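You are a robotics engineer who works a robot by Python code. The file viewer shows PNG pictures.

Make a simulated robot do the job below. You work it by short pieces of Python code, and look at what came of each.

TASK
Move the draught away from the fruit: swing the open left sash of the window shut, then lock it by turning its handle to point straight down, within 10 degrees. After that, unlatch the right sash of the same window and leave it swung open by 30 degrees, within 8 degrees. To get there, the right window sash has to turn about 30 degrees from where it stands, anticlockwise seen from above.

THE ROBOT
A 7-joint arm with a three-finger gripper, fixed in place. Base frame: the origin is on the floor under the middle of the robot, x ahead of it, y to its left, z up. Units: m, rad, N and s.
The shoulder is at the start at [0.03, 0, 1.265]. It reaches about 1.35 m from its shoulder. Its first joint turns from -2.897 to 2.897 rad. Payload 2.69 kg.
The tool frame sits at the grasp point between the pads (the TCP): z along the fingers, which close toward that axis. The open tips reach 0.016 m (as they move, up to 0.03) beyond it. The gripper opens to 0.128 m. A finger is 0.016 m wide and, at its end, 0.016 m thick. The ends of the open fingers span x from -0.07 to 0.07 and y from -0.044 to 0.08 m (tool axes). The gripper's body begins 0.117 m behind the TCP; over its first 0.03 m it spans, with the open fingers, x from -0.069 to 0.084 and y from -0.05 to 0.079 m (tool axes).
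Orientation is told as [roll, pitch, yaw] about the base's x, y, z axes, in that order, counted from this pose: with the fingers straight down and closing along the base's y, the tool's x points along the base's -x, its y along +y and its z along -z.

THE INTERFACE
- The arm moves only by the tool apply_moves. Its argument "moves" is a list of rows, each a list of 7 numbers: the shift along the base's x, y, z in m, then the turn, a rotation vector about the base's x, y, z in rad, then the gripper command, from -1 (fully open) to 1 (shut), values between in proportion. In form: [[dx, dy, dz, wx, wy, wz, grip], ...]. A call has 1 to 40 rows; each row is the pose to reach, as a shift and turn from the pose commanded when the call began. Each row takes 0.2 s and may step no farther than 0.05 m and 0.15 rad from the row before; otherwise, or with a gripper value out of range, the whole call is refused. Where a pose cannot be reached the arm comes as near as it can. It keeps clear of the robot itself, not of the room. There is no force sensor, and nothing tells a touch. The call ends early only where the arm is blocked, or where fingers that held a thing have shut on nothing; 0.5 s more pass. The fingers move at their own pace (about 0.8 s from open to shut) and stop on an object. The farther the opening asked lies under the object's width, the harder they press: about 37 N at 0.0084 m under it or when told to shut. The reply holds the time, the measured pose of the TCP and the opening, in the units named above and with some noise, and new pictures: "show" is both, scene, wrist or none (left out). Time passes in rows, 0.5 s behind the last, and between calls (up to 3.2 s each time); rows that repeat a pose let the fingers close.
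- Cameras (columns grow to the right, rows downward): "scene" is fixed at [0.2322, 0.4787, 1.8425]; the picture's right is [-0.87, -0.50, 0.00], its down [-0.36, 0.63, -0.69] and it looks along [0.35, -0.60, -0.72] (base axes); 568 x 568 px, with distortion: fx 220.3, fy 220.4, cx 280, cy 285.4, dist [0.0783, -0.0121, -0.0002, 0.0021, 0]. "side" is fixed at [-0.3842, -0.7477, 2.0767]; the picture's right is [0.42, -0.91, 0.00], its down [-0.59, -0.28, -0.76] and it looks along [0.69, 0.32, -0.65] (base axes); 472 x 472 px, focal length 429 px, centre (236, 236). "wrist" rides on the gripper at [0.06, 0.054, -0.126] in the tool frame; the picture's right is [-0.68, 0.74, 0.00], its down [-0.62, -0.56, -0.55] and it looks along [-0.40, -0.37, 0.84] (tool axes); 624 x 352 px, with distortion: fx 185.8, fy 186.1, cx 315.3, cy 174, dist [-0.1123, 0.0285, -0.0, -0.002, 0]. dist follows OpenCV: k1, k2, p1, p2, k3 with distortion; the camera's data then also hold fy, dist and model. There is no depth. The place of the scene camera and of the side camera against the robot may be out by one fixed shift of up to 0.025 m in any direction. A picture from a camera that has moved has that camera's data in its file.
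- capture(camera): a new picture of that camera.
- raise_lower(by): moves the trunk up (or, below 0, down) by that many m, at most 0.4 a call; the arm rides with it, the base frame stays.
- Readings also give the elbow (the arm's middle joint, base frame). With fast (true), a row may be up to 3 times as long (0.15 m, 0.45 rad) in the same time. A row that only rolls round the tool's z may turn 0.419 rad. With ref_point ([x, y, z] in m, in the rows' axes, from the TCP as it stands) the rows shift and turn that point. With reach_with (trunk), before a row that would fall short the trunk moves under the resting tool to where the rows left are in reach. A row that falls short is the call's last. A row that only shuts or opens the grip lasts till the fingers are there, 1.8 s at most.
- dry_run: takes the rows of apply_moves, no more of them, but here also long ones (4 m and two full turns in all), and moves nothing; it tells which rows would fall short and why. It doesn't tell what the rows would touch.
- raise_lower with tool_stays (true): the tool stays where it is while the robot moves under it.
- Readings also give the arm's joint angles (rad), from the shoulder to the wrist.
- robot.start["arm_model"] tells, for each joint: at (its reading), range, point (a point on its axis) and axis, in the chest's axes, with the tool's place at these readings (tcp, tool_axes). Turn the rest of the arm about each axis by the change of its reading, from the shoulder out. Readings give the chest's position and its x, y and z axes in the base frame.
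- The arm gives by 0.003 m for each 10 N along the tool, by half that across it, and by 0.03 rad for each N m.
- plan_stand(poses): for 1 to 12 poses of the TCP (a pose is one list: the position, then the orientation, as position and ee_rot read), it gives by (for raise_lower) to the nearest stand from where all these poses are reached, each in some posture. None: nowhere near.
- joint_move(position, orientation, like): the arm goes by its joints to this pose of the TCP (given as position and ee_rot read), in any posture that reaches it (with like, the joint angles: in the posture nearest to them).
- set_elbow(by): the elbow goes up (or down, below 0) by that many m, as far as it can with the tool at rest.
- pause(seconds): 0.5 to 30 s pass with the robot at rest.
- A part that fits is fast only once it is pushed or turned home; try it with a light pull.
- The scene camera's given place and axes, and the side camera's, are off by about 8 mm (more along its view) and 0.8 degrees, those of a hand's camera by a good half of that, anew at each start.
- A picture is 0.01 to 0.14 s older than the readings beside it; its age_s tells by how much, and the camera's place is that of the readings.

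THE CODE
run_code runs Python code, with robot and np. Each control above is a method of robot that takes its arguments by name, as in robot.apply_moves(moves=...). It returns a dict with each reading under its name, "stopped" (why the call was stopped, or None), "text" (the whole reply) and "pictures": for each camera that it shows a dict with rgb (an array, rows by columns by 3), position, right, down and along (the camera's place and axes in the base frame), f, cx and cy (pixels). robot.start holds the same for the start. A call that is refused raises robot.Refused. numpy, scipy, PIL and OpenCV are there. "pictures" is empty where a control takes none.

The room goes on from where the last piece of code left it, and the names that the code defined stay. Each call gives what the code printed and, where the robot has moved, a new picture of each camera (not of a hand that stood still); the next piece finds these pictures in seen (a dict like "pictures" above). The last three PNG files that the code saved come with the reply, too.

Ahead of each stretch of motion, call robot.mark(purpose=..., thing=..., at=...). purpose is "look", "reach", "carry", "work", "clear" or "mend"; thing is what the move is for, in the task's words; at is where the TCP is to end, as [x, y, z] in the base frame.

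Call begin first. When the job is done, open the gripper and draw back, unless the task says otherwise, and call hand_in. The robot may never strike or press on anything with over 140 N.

Request:
begin()

```text
The code runs in /workdir/runs/start0.
time: 0.0
position: [0.4791, 0.065, 1.6052]
ee_rot: [0.0, 0.0, 0.0]
opening: 0.1279
joint angles: [-0.145, -0.29, 0.227, 1.564, 0.0, 1.641, 0.145]
elbow: [-0.0213, -0.0067, 1.8052]
trunk travel left (down, up): [-0.212, 0.138]
chest position: [0.0011, 0.0003, 1.2644]
chest axes: [[1.0, 0.0004, 0.0], [-0.0004, 1.0, 0.0], [0.0, 0.0, 1.0]]
at 0 s; pictures: scene, wrist, side
```

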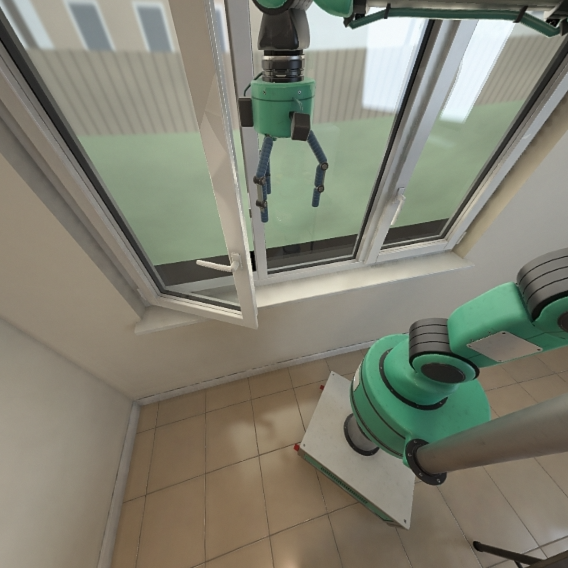

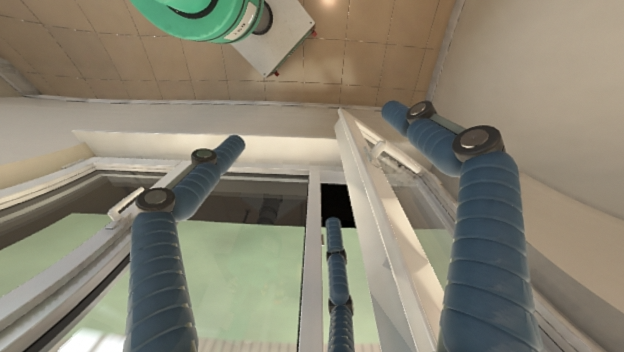

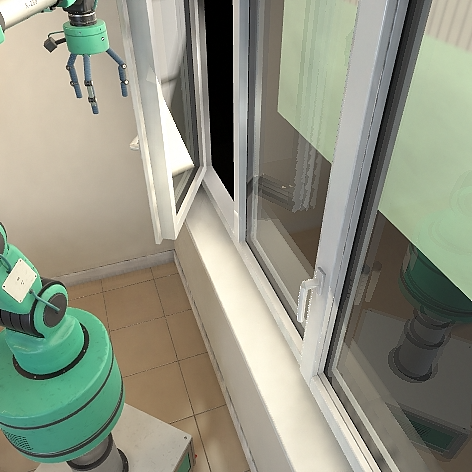

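```python
s=robot.start
print({k:(v if k not in('pictures',) else list(v)) for k,v in s.items()})
for k,p in s['pictures'].items():
    print(k,{a:b for a,b in p.items() if a!='rgb'})
from PIL import Image
import cv2
for k,p in s['pictures'].items():
    im=Image.fromarray(np.array(p['rgb'],dtype=np.uint8)); im=im.resize((im.width*2,im.height*2),Image.LANCZOS); im.save(k+'.png')
```

```text
{'stopped': None, 'text': 'time: 0.0\nposition: [0.4791, 0.065, 1.6052]\nee_rot: [0.0, 0.0, 0.0]\nopening: 0.1279\njoint angles: [-0.145, -0.29, 0.227, 1.564, 0.0, 1.641, 0.145]\nelbow: [-0.0213, -0.0067, 1.8052]\ntrunk travel left (down, up): [-0.212, 0.138]\nchest position: [0.0011, 0.0003, 1.2644]\nchest axes: [[1.0, 0.0004, 0.0], [-0.0004, 1.0, 0.0], [0.0, 0.0, 1.0]]', 'time': 0.0, 'position': [0.4791, 0.065, 1.6052], 'ee_rot': [0.0, 0.0, 0.0], 'opening': 0.1279, 'joint angles': [-0.145, -0.29, 0.227, 1.564, 0.0, 1.641, 0.145], 'elbow': [-0.0213, -0.0067, 1.8052], 'trunk travel left (down, up)': [-0.212, 0.138], 'chest position': [0.0011, 0.0003, 1.2644], 'chest axes': [[1.0, 0.0004, 0.0], [-0.0004, 1.0, 0.0], [0.0, 0.0, 1.0]], 'pictures': ['scene', 'wrist', 'side'], 'arm_model': {'at': [-0.14521, -0.29007, 0.22759, 1.56416, 0.0, 1.63991, 0.14486], 'range': [[-2.86234, 2.86234], [-1.46608, 2.05949], [-0.45379, 1.65806], [0.03491, 2.56563], [-2.86234, 2.86234], [-2.00713, 2.00713], [-3.00197, 3.00197]], 'point': [[0.03, 0.0, -0.1777], [0.03, 0.0, 0.0003], [-0.0481, -0.0115, 0.2644], [-0.0207, -0.0075, 0.5422], [0.1369, 0.0156, 0.5984], [0.4785, 0.0655, 0.6223], [0.4785, 0.0655, 0.5523]], 'axis': [[0.0, 0.0, -1.0], [-0.1447, 0.9895, 0.0], [-0.1447, 0.9895, 0.0], [-0.1447, 0.9895, 0.0], [0.9871, 0.1444, 0.0691], [-0.1447, 0.9895, 0.0], [0.0, 0.0, -1.0]], 'slides': [False, False, False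, False, False, False, False], 'tcp': [0.4785, 0.0655, 0.3423], 'tool_axes': [[-1.0, -0.0004, 0.0], [-0.0004, 1.0, 0.0], [0.0, 0.0, -1.0]]}}
scene {'position': array([0.2322, 0.4787, 1.8425]), 'right': array([-0.8669, -0.4985,  0.    ]), 'down': array([-0.3596,  0.6252, -0.6927]), 'along': array([ 0.3453, -0.6005, -0.7212]), 'f': 220.3, 'cx': 280.0, 'cy': 285.4, 'fy': 220.4, 'dist': array([ 0.0783, -0.0121, -0.0002,  0.0021,  0.    ]), 'model': 'radial', 'age_s': 0.069}
wrist {'position': array([0.418 , 0.1201, 1.7324]), 'right': array([ 0.6754,  0.7375, -0.0015]), 'down': array([ 0.6175, -0.5642,  0.5481]), 'along': array([ 0.4034, -0.3711, -0.8364]), 'f': 185.8, 'cx': 315.3, 'cy': 174.0, 'fy': 186.1, 'dist': array([-0.1123,  0.0285, -0.    , -0.002 ,  0.    ]), 'model': 'radial', 'age_s': 0.028}
side {'position': array([-0.3842, -0.7477,  2.0767]), 'right': array([ 0.4245, -0.9054,  0.    ]), 'down': array([-0.5874, -0.2754, -0.761 ]), 'along': array([ 0.689 ,  0.3231, -0.6488]), 'f': 429.2, 'cx': 236.0, 'cy': 236.0, 'age_s': 0.106}
at 0 s; pictures: scene.png, wrist.png, side.png
```

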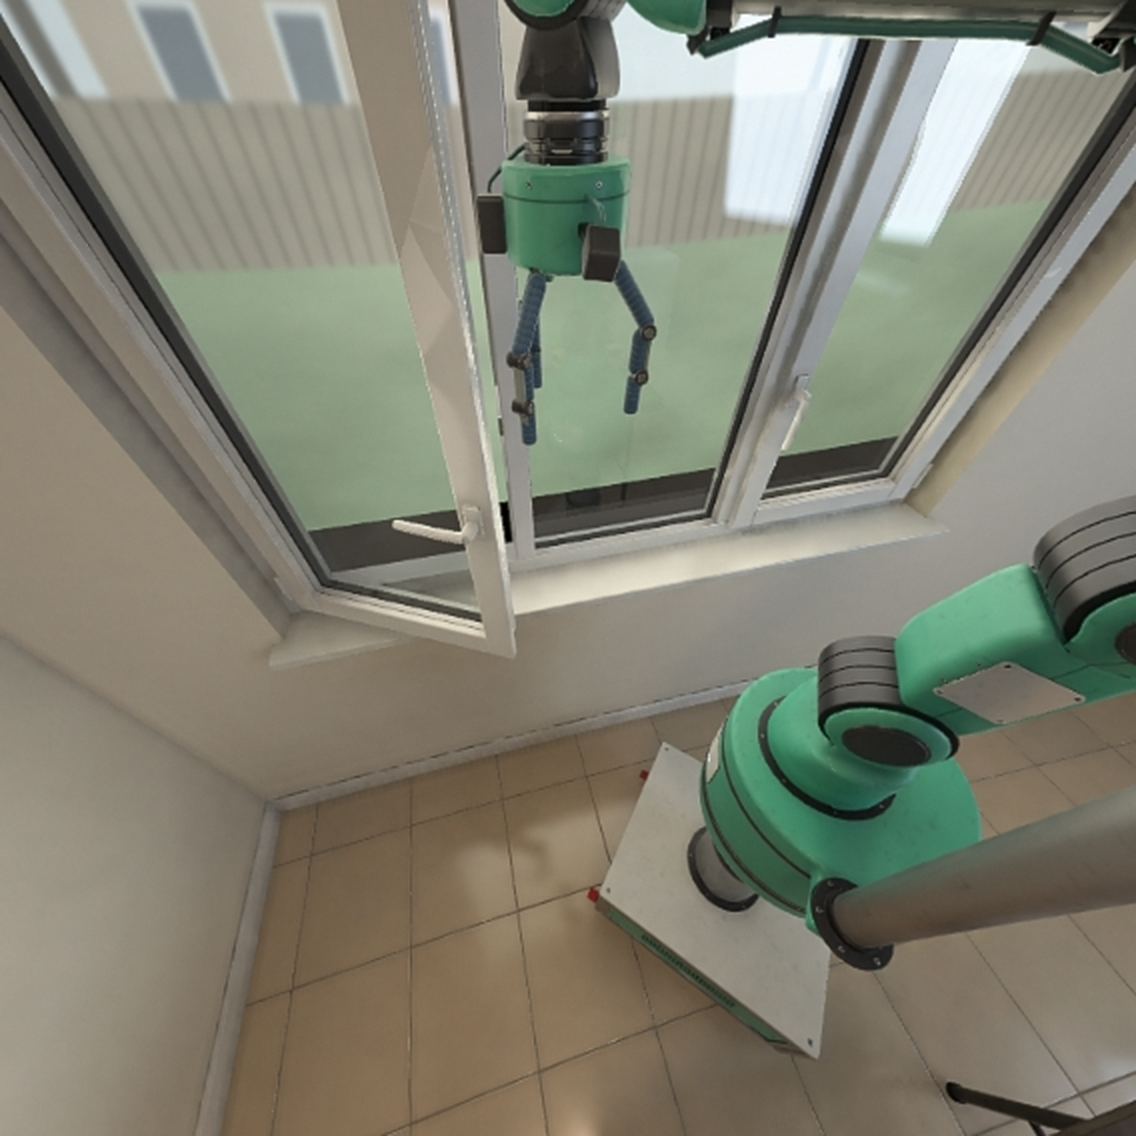

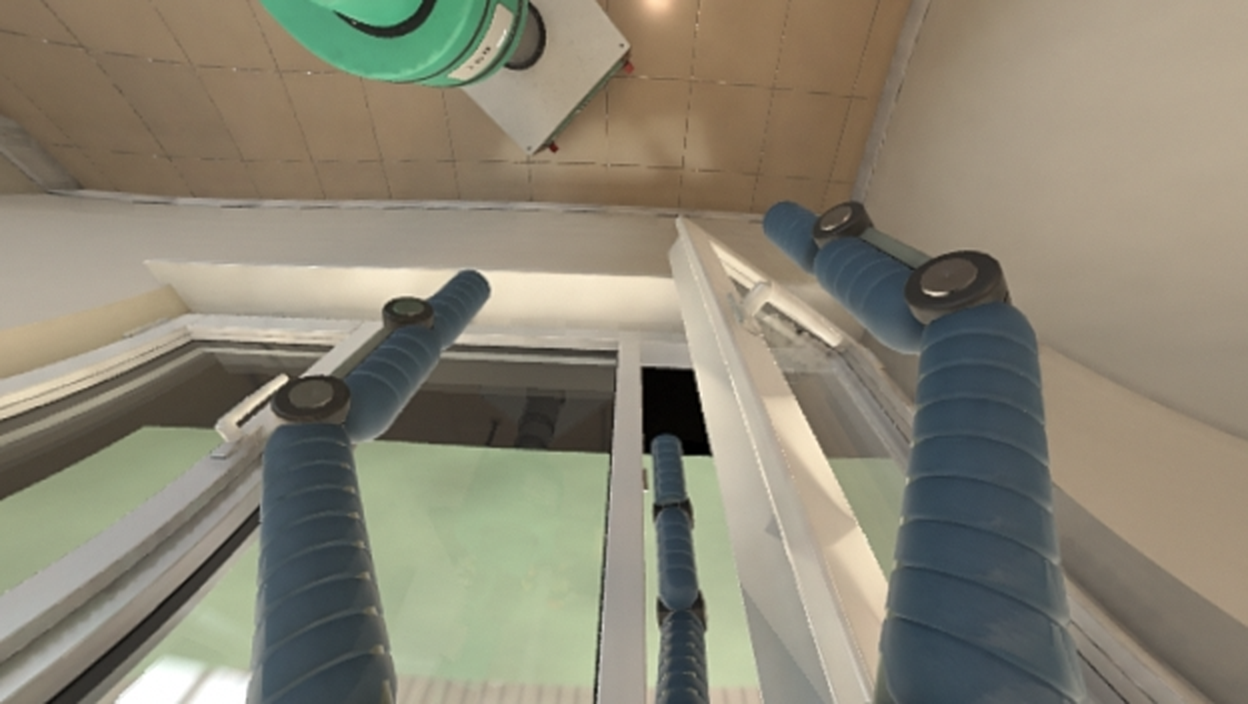

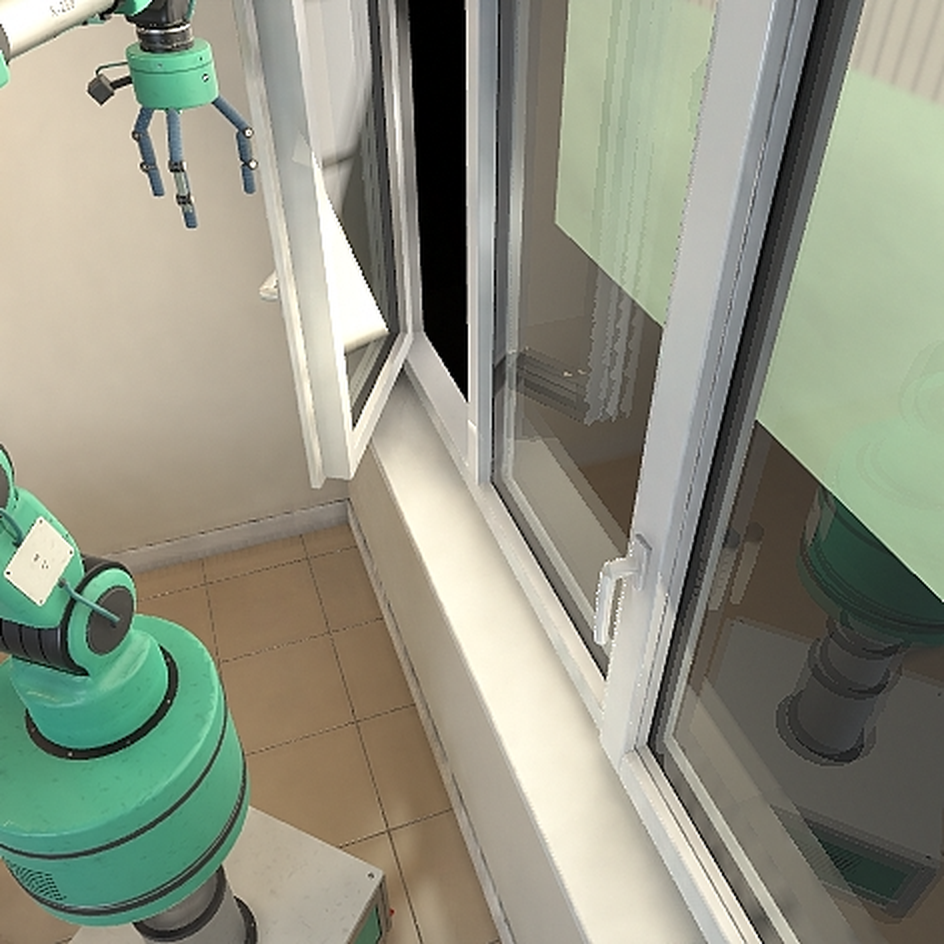

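```python
from scipy.spatial.transform import Rotation as Rot
from PIL import ImageDraw
def Kd(p):
    K=np.array([[p['f'],0,p['cx']],[0,p.get('fy',p['f']),p['cy']],[0,0,1.]])
    return K,np.array(p.get('dist',np.zeros(5)),float)
def Rc(p): return np.array([p['right'],p['down'],p['along']],float)
def ray(p,uv):
    K,d=Kd(p)
    n=cv2.undistortPointsIter(np.array([[uv]],float),K,d,None,None,(cv2.TERM_CRITERIA_COUNT|cv2.TERM_CRITERIA_EPS,200,1e-10))[0,0]
    v=Rc(p).T@np.array([n[0],n[1],1.]); return np.array(p['position'],float),v/np.linalg.norm(v)
def proj(p,X):
    K,d=Kd(p); X=np.atleast_2d(np.array(X,float))
    Xc=(X-p['position'])@Rc(p).T
    return cv2.projectPoints(Xc,np.zeros(3),np.zeros(3),K,d)[0][:,0]
def tri(obs):
    A=np.zeros((3,3));b=np.zeros(3);rs=[ray(p,uv) for p,uv in obs]
    for o,v in rs:
        M=np.eye(3)-np.outer(v,v);A+=M;b+=M@o
    X=np.linalg.solve(A,b)
    return X,[round(float(np.linalg.norm(np.cross(X-o,v))),4) for o,v in rs]
def onz(p,uv,z):
    o,v=ray(p,uv); return o+v*(z-o[2])/v[2]
def crop(p,box,sc,name,pts=None,step=10,lines=None):
    im=Image.fromarray(np.clip(np.array(p['rgb']),0,255).astype(np.uint8)).crop(box)
    im=im.resize((im.width*sc,im.height*sc),Image.BICUBIC); d=ImageDraw.Draw(im)
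    T=lambda u,v:((u-box[0]+.5)*sc,(v-box[1]+.5)*sc)
    for u in range((box[0]//step+1)*step,box[2],step):
        x=T(u,0)[0]; d.line([x,0,x,8],fill='red'); d.text((x+2,8),str(u),fill='red')
    for v in range((box[1]//step+1)*step,box[3],step):
        y=T(0,v)[1]; d.line([0,y,8,y],fill='red'); d.text((10,y-5),str(v),fill='red')
    if pts is not None:
        for u,v in pts:
            x,y=T(u,v); d.ellipse([x-2,y-2,x+2,y+2],outline='red')
    if lines is not None:
        for L in lines:
            d.line([T(u,v) for u,v in L],fill='red')
    im.save(name)
def avg(cam,n=6):
    ps=[robot.capture(camera=cam)['pictures'][cam] for i in range(n)]
    p=dict(ps[-1]); p['rgb']=np.mean([np.array(q['rgb'],float) for q in ps],0)
    for k in('position','right','down','along'): p[k]=np.mean([q[k] for q in ps],0)
    return p
S0=avg('scene');D0=avg('side');W0=avg('wrist')
crop(S0,(125,230,285,345),8,'a.png')
crop(S0,(345,165,485,285),8,'b.png')
crop(W0,(300,95,450,200),8,'c.png')
```

```text
at 0 s; pictures: a.png, b.png, c.png
```

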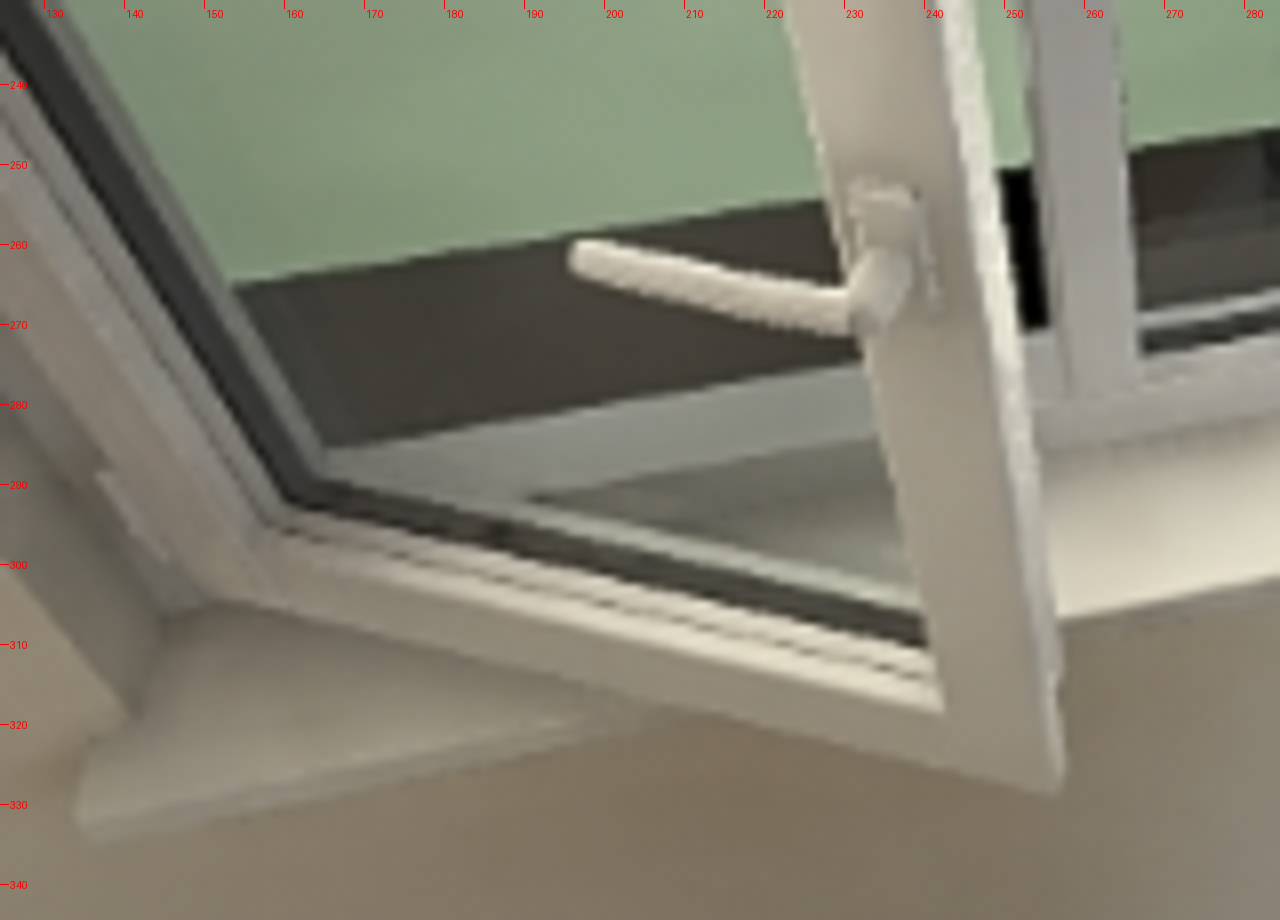

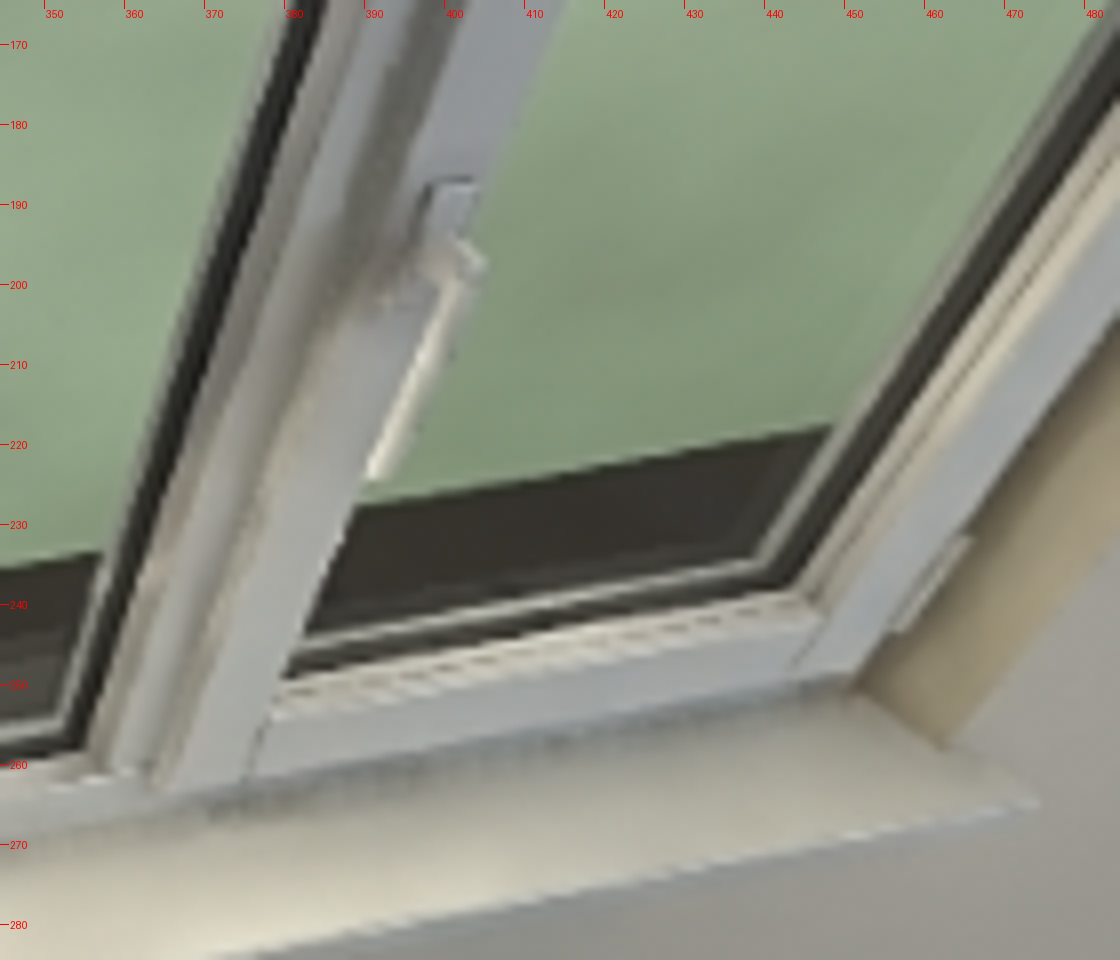

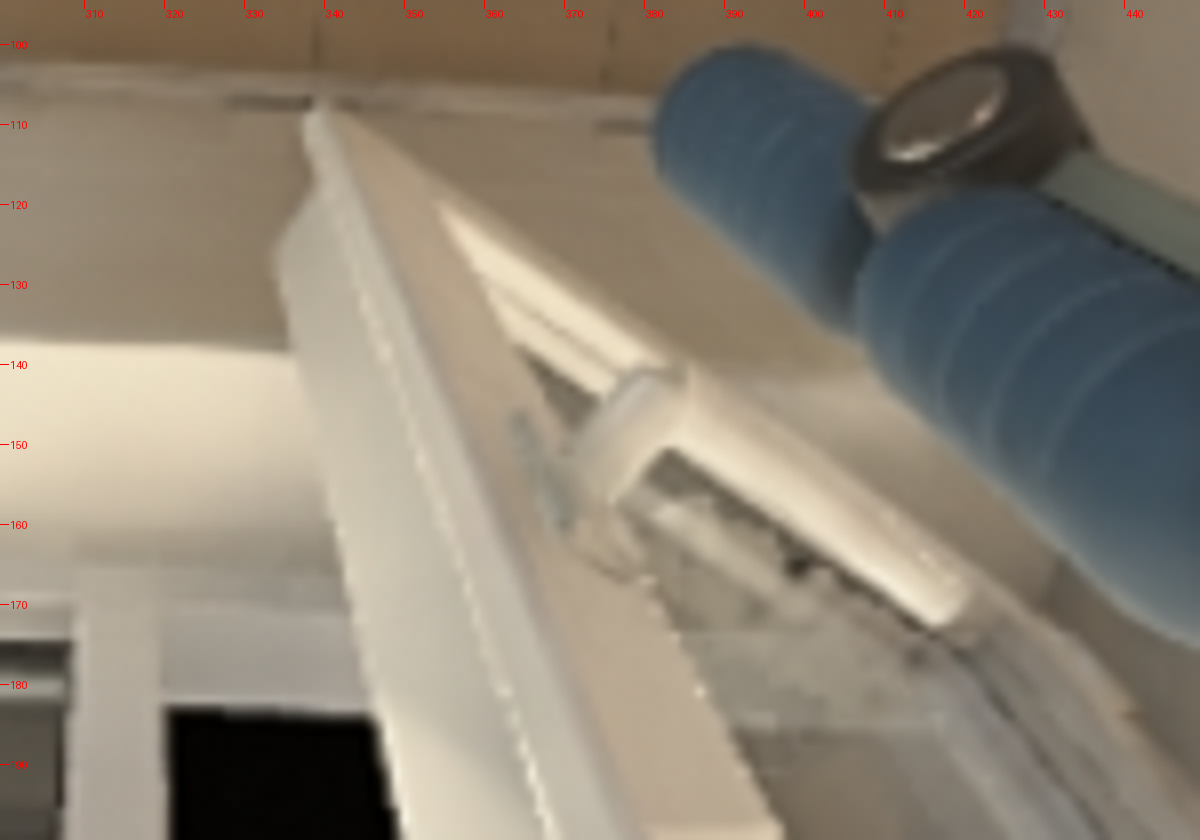

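```python
crop(D0,(115,120,265,265),8,'a.png')
crop(D0,(270,255,380,400),8,'b.png')
crop(W0,(60,115,220,245),8,'c.png')
```

```text
at 0 s; pictures: a.png, b.png, c.png
```

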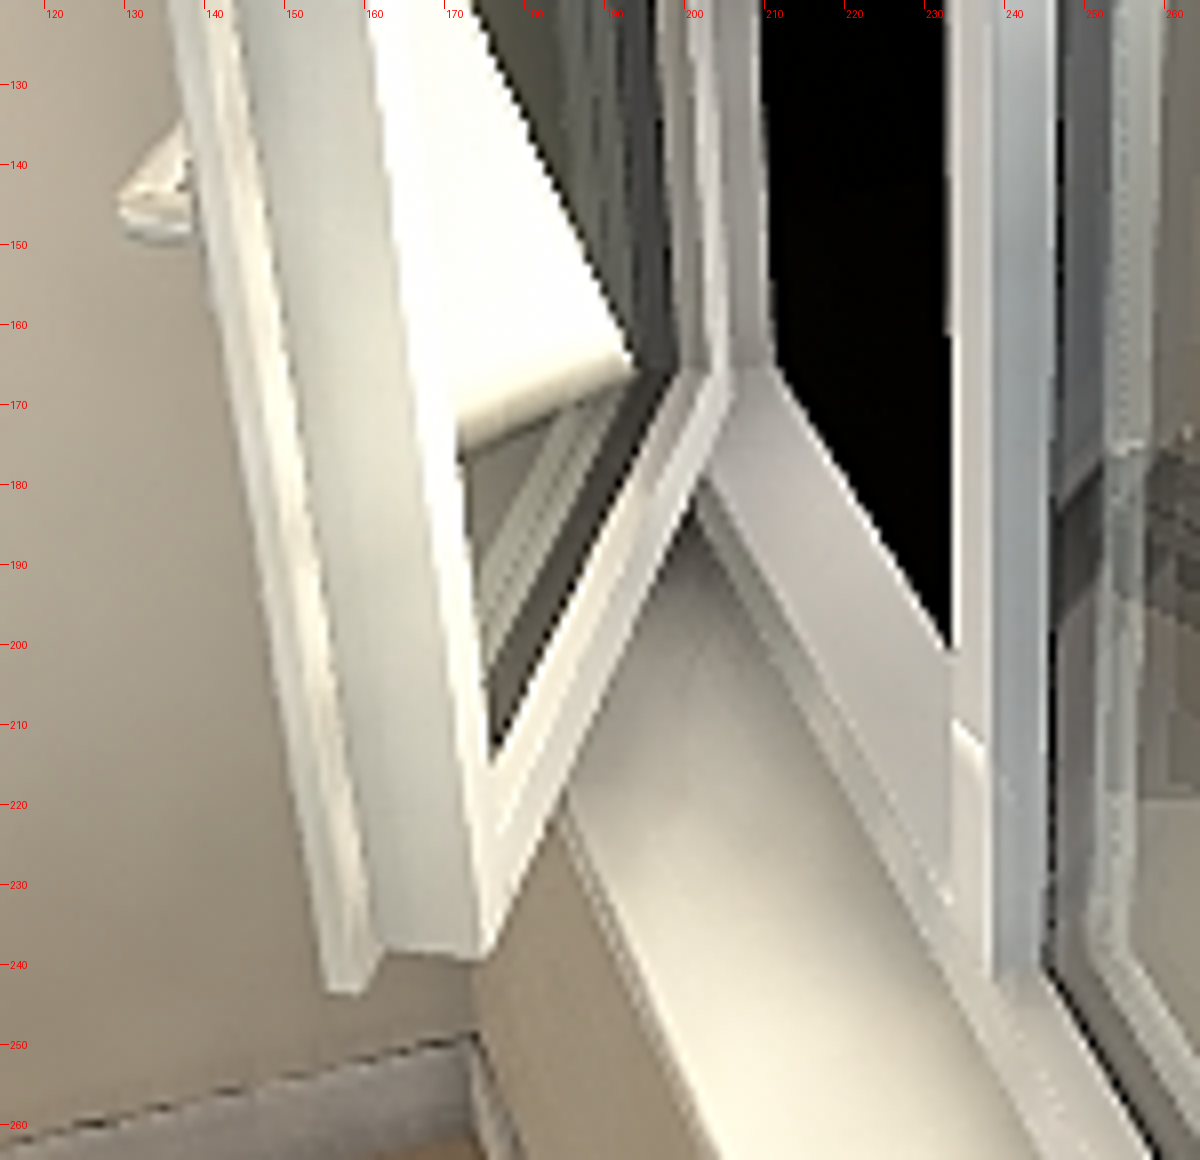

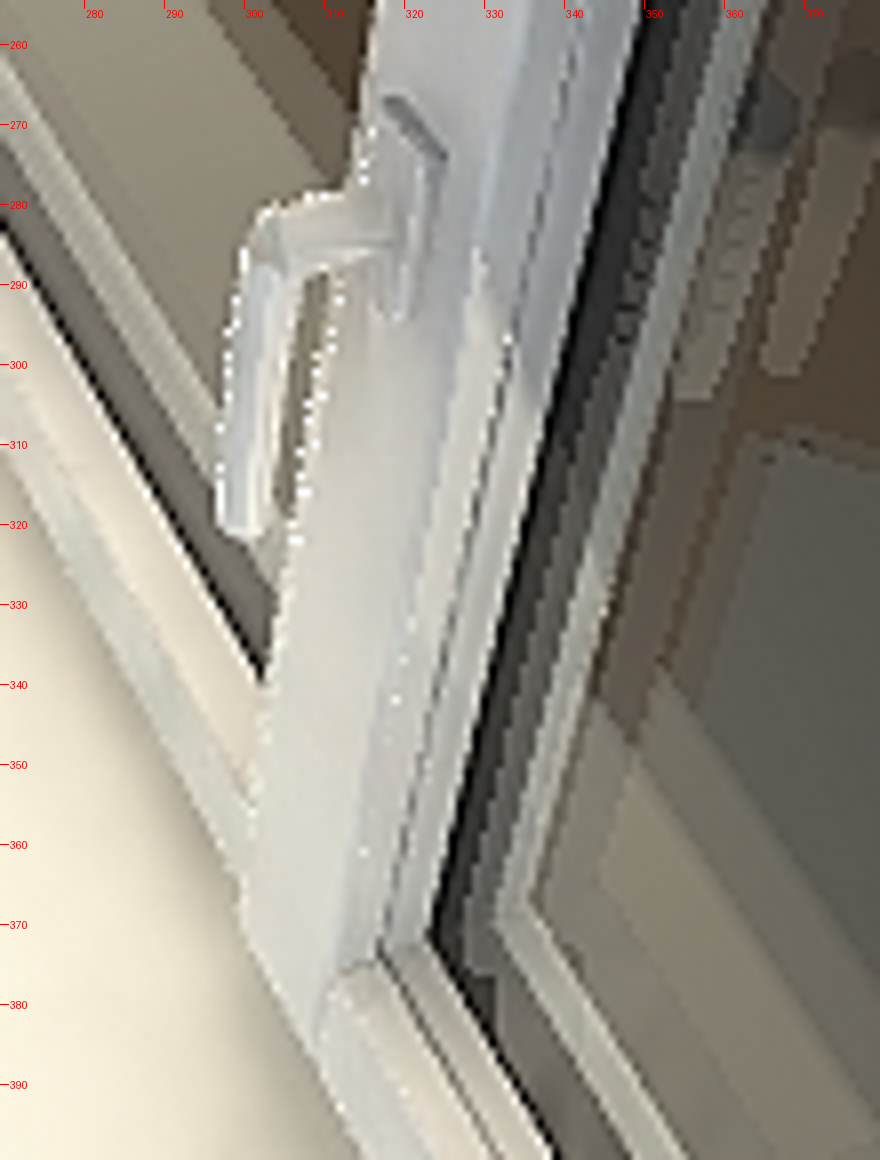

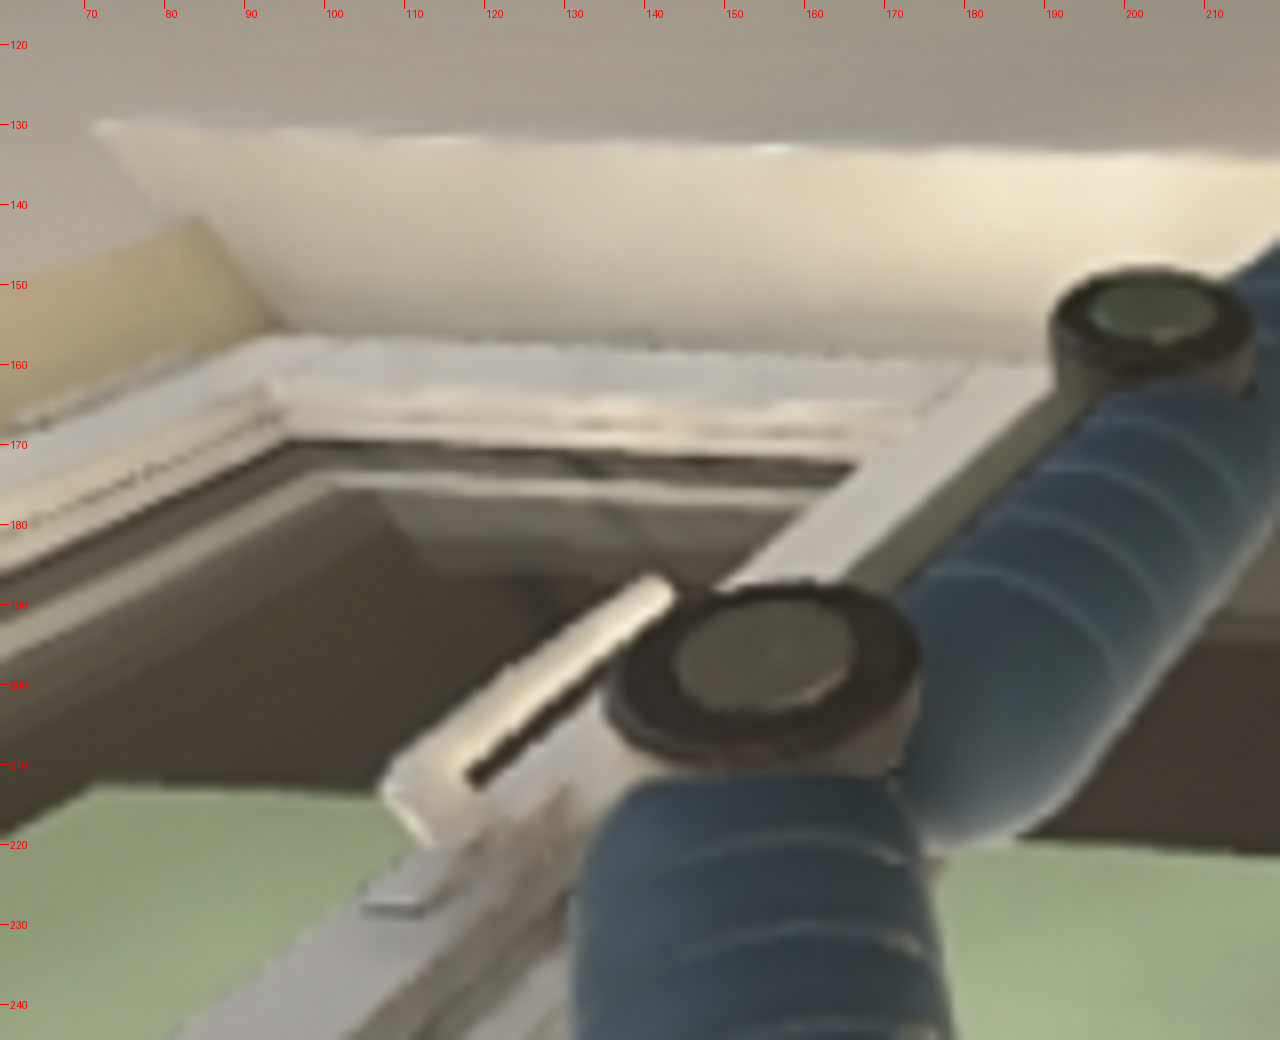

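```python
np.set_printoptions(precision=4,suppress=True,linewidth=150)
F={
'Lcorner':dict(S=(256.5,328.7),D=(155.2,243.5),W=(339.5,106.8)),
'Lelbow':dict(S=(232,268.3),D=(132,146),W=(382,145)),
'Ltip':dict(S=(196.3,261.5),W=(418.8,170.3)),
'Rtip':dict(S=(391,224),D=(299.5,321),W=(142.5,187.5)),
'Relbow':dict(S=(402.5,198),D=(303.5,285),W=(111.5,213)),
'Rplate_top':dict(S=(401,186.8),D=(321.5,270),W=(108.8,228.2)),
'sillR':dict(S=(474.5,264.7),W=(70.8,130)),
'revealR':dict(S=(462.7,258),W=(84.5,141.5)),
'RgasketBR':dict(S=(443.5,237.8),W=(95.5,169.3)),
'mullBR':dict(S=(267,275.5),D=(238.7,241.8),W=(309,169)),
'Lin':dict(S=(242.5,318.5),W=(354,119.5)),
'Rcorner':dict(S=(366,264),D=(299.5,371)),
'frameoutL':dict(S=(165,285.5),D=(211.5,165)),
}
C=dict(S=S0,D=D0,W=W0)
for k,o in F.items(): print(k,*tri([(C[c],uv) for c,uv in o.items()]))
crop(S0,(235,70,345,230),7,'a.png')
crop(D0,(30,10,140,125),8,'b.png')
crop(W0,(200,0,460,120),5,'c.png')
```

```text
Lcorner [0.6041 0.0621 0.9859] [0.0094, 0.0037, 0.0119]
Lelbow [0.6241 0.1093 1.3817] [0.0056, 0.0032, 0.0072]
Ltip [0.7256 0.1465 1.3957] [0.0019, 0.0019]
Rtip [ 0.2645 -0.6087  1.2551] [0.0195, 0.0035, 0.0196]
Relbow [ 0.2639 -0.6076  1.3811] [0.0196, 0.0024, 0.0194]
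Rplate_top [ 0.2887 -0.6349  1.413 ] [0.0207, 0.0053, 0.021]
sillR [-0.2513 -1.0353  0.8883] [0.0232, 0.0232]
revealR [-0.1802 -1.0411  0.9069] [0.0258, 0.0258]
RgasketBR [-0.0388 -1.0652  0.9967] [0.023, 0.023]
mullBR [ 0.7316 -0.2293  1.0022] [0.0165, 0.0064, 0.0207]
Lin [0.649  0.0867 1.0741] [0.0078, 0.0078]
Rcorner [ 0.2963 -0.622   1.0008] [0.0057, 0.0057]
frameoutL [1.1276 0.0892 1.0325] [0.0056, 0.0056]
at 0 s; pictures: a.png, b.png, c.png
```

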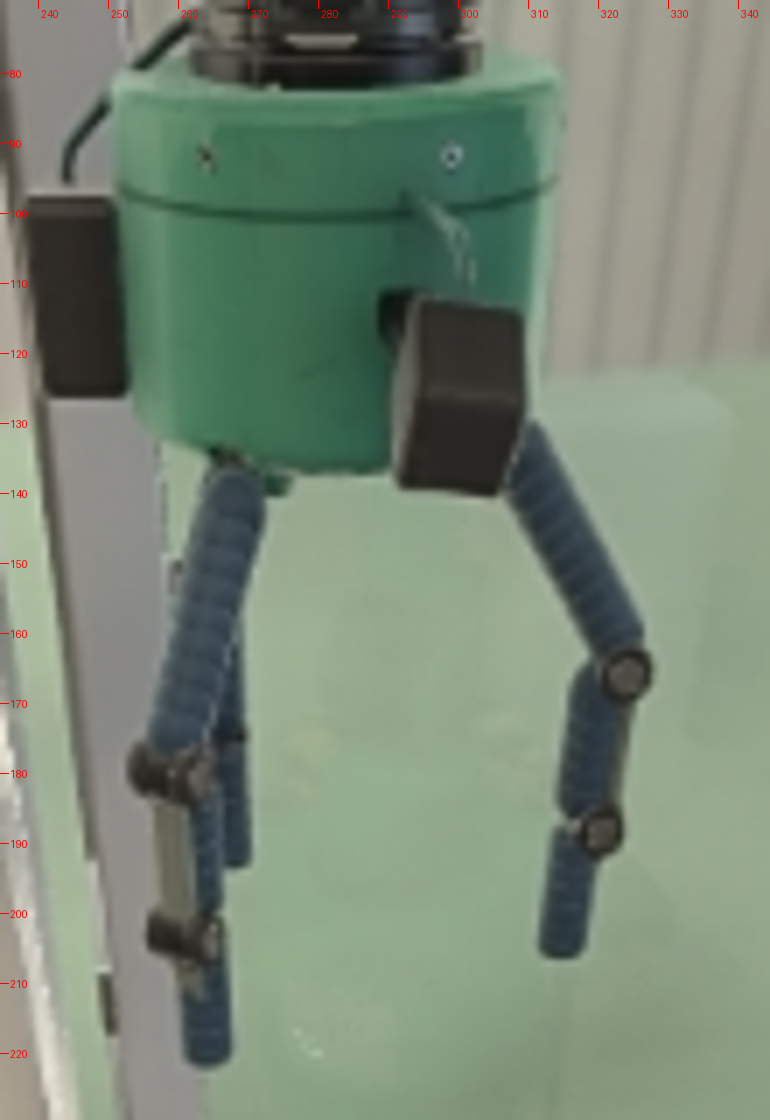

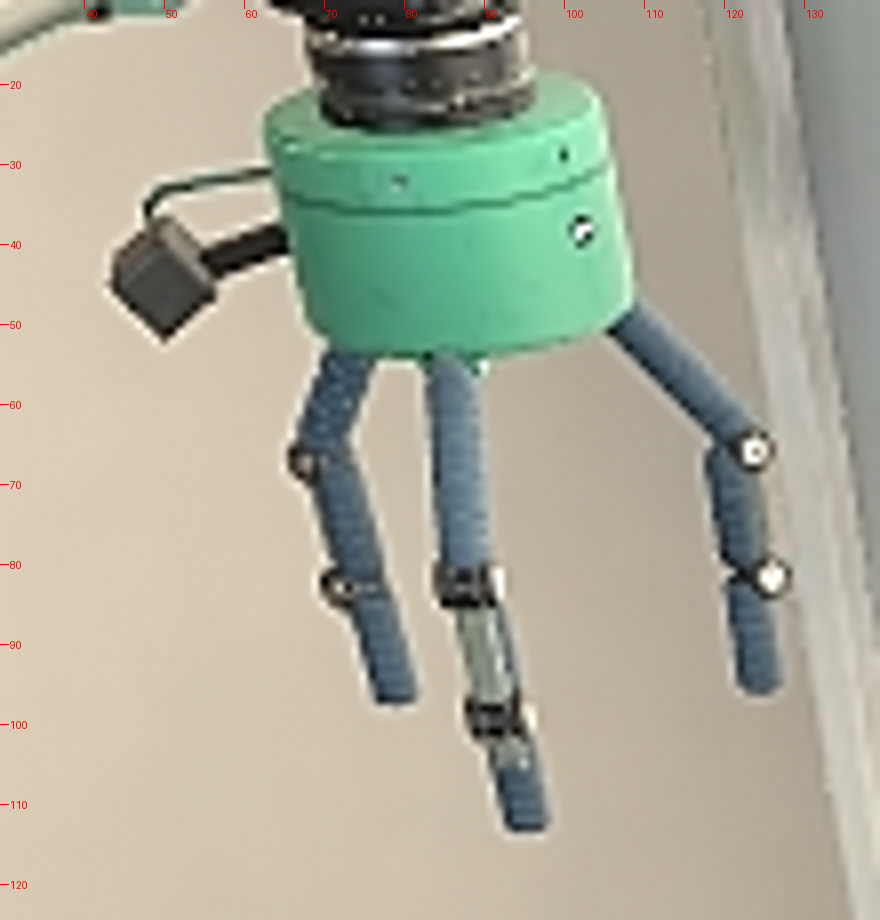

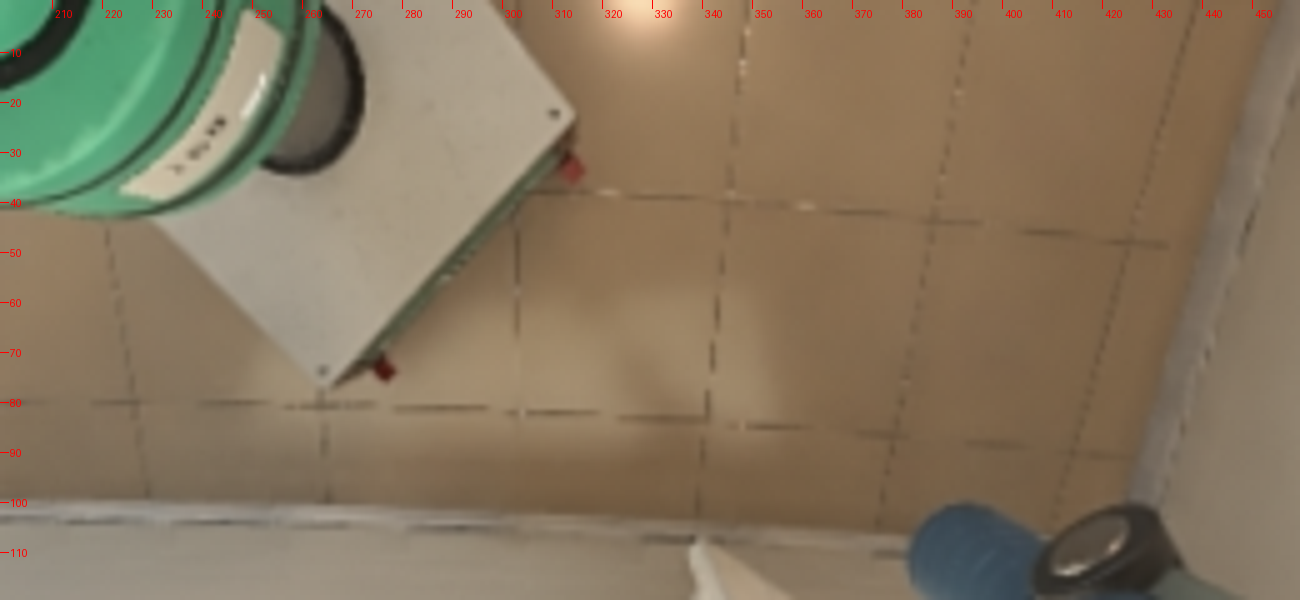

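```python
crop(S0,(120,340,350,530),6,'a.png')
crop(D0,(60,235,260,472),5,'b.png')
crop(S0,(240,225,390,310),8,'c.png')
```

```text
at 0 s; pictures: a.png, b.png, c.png
```

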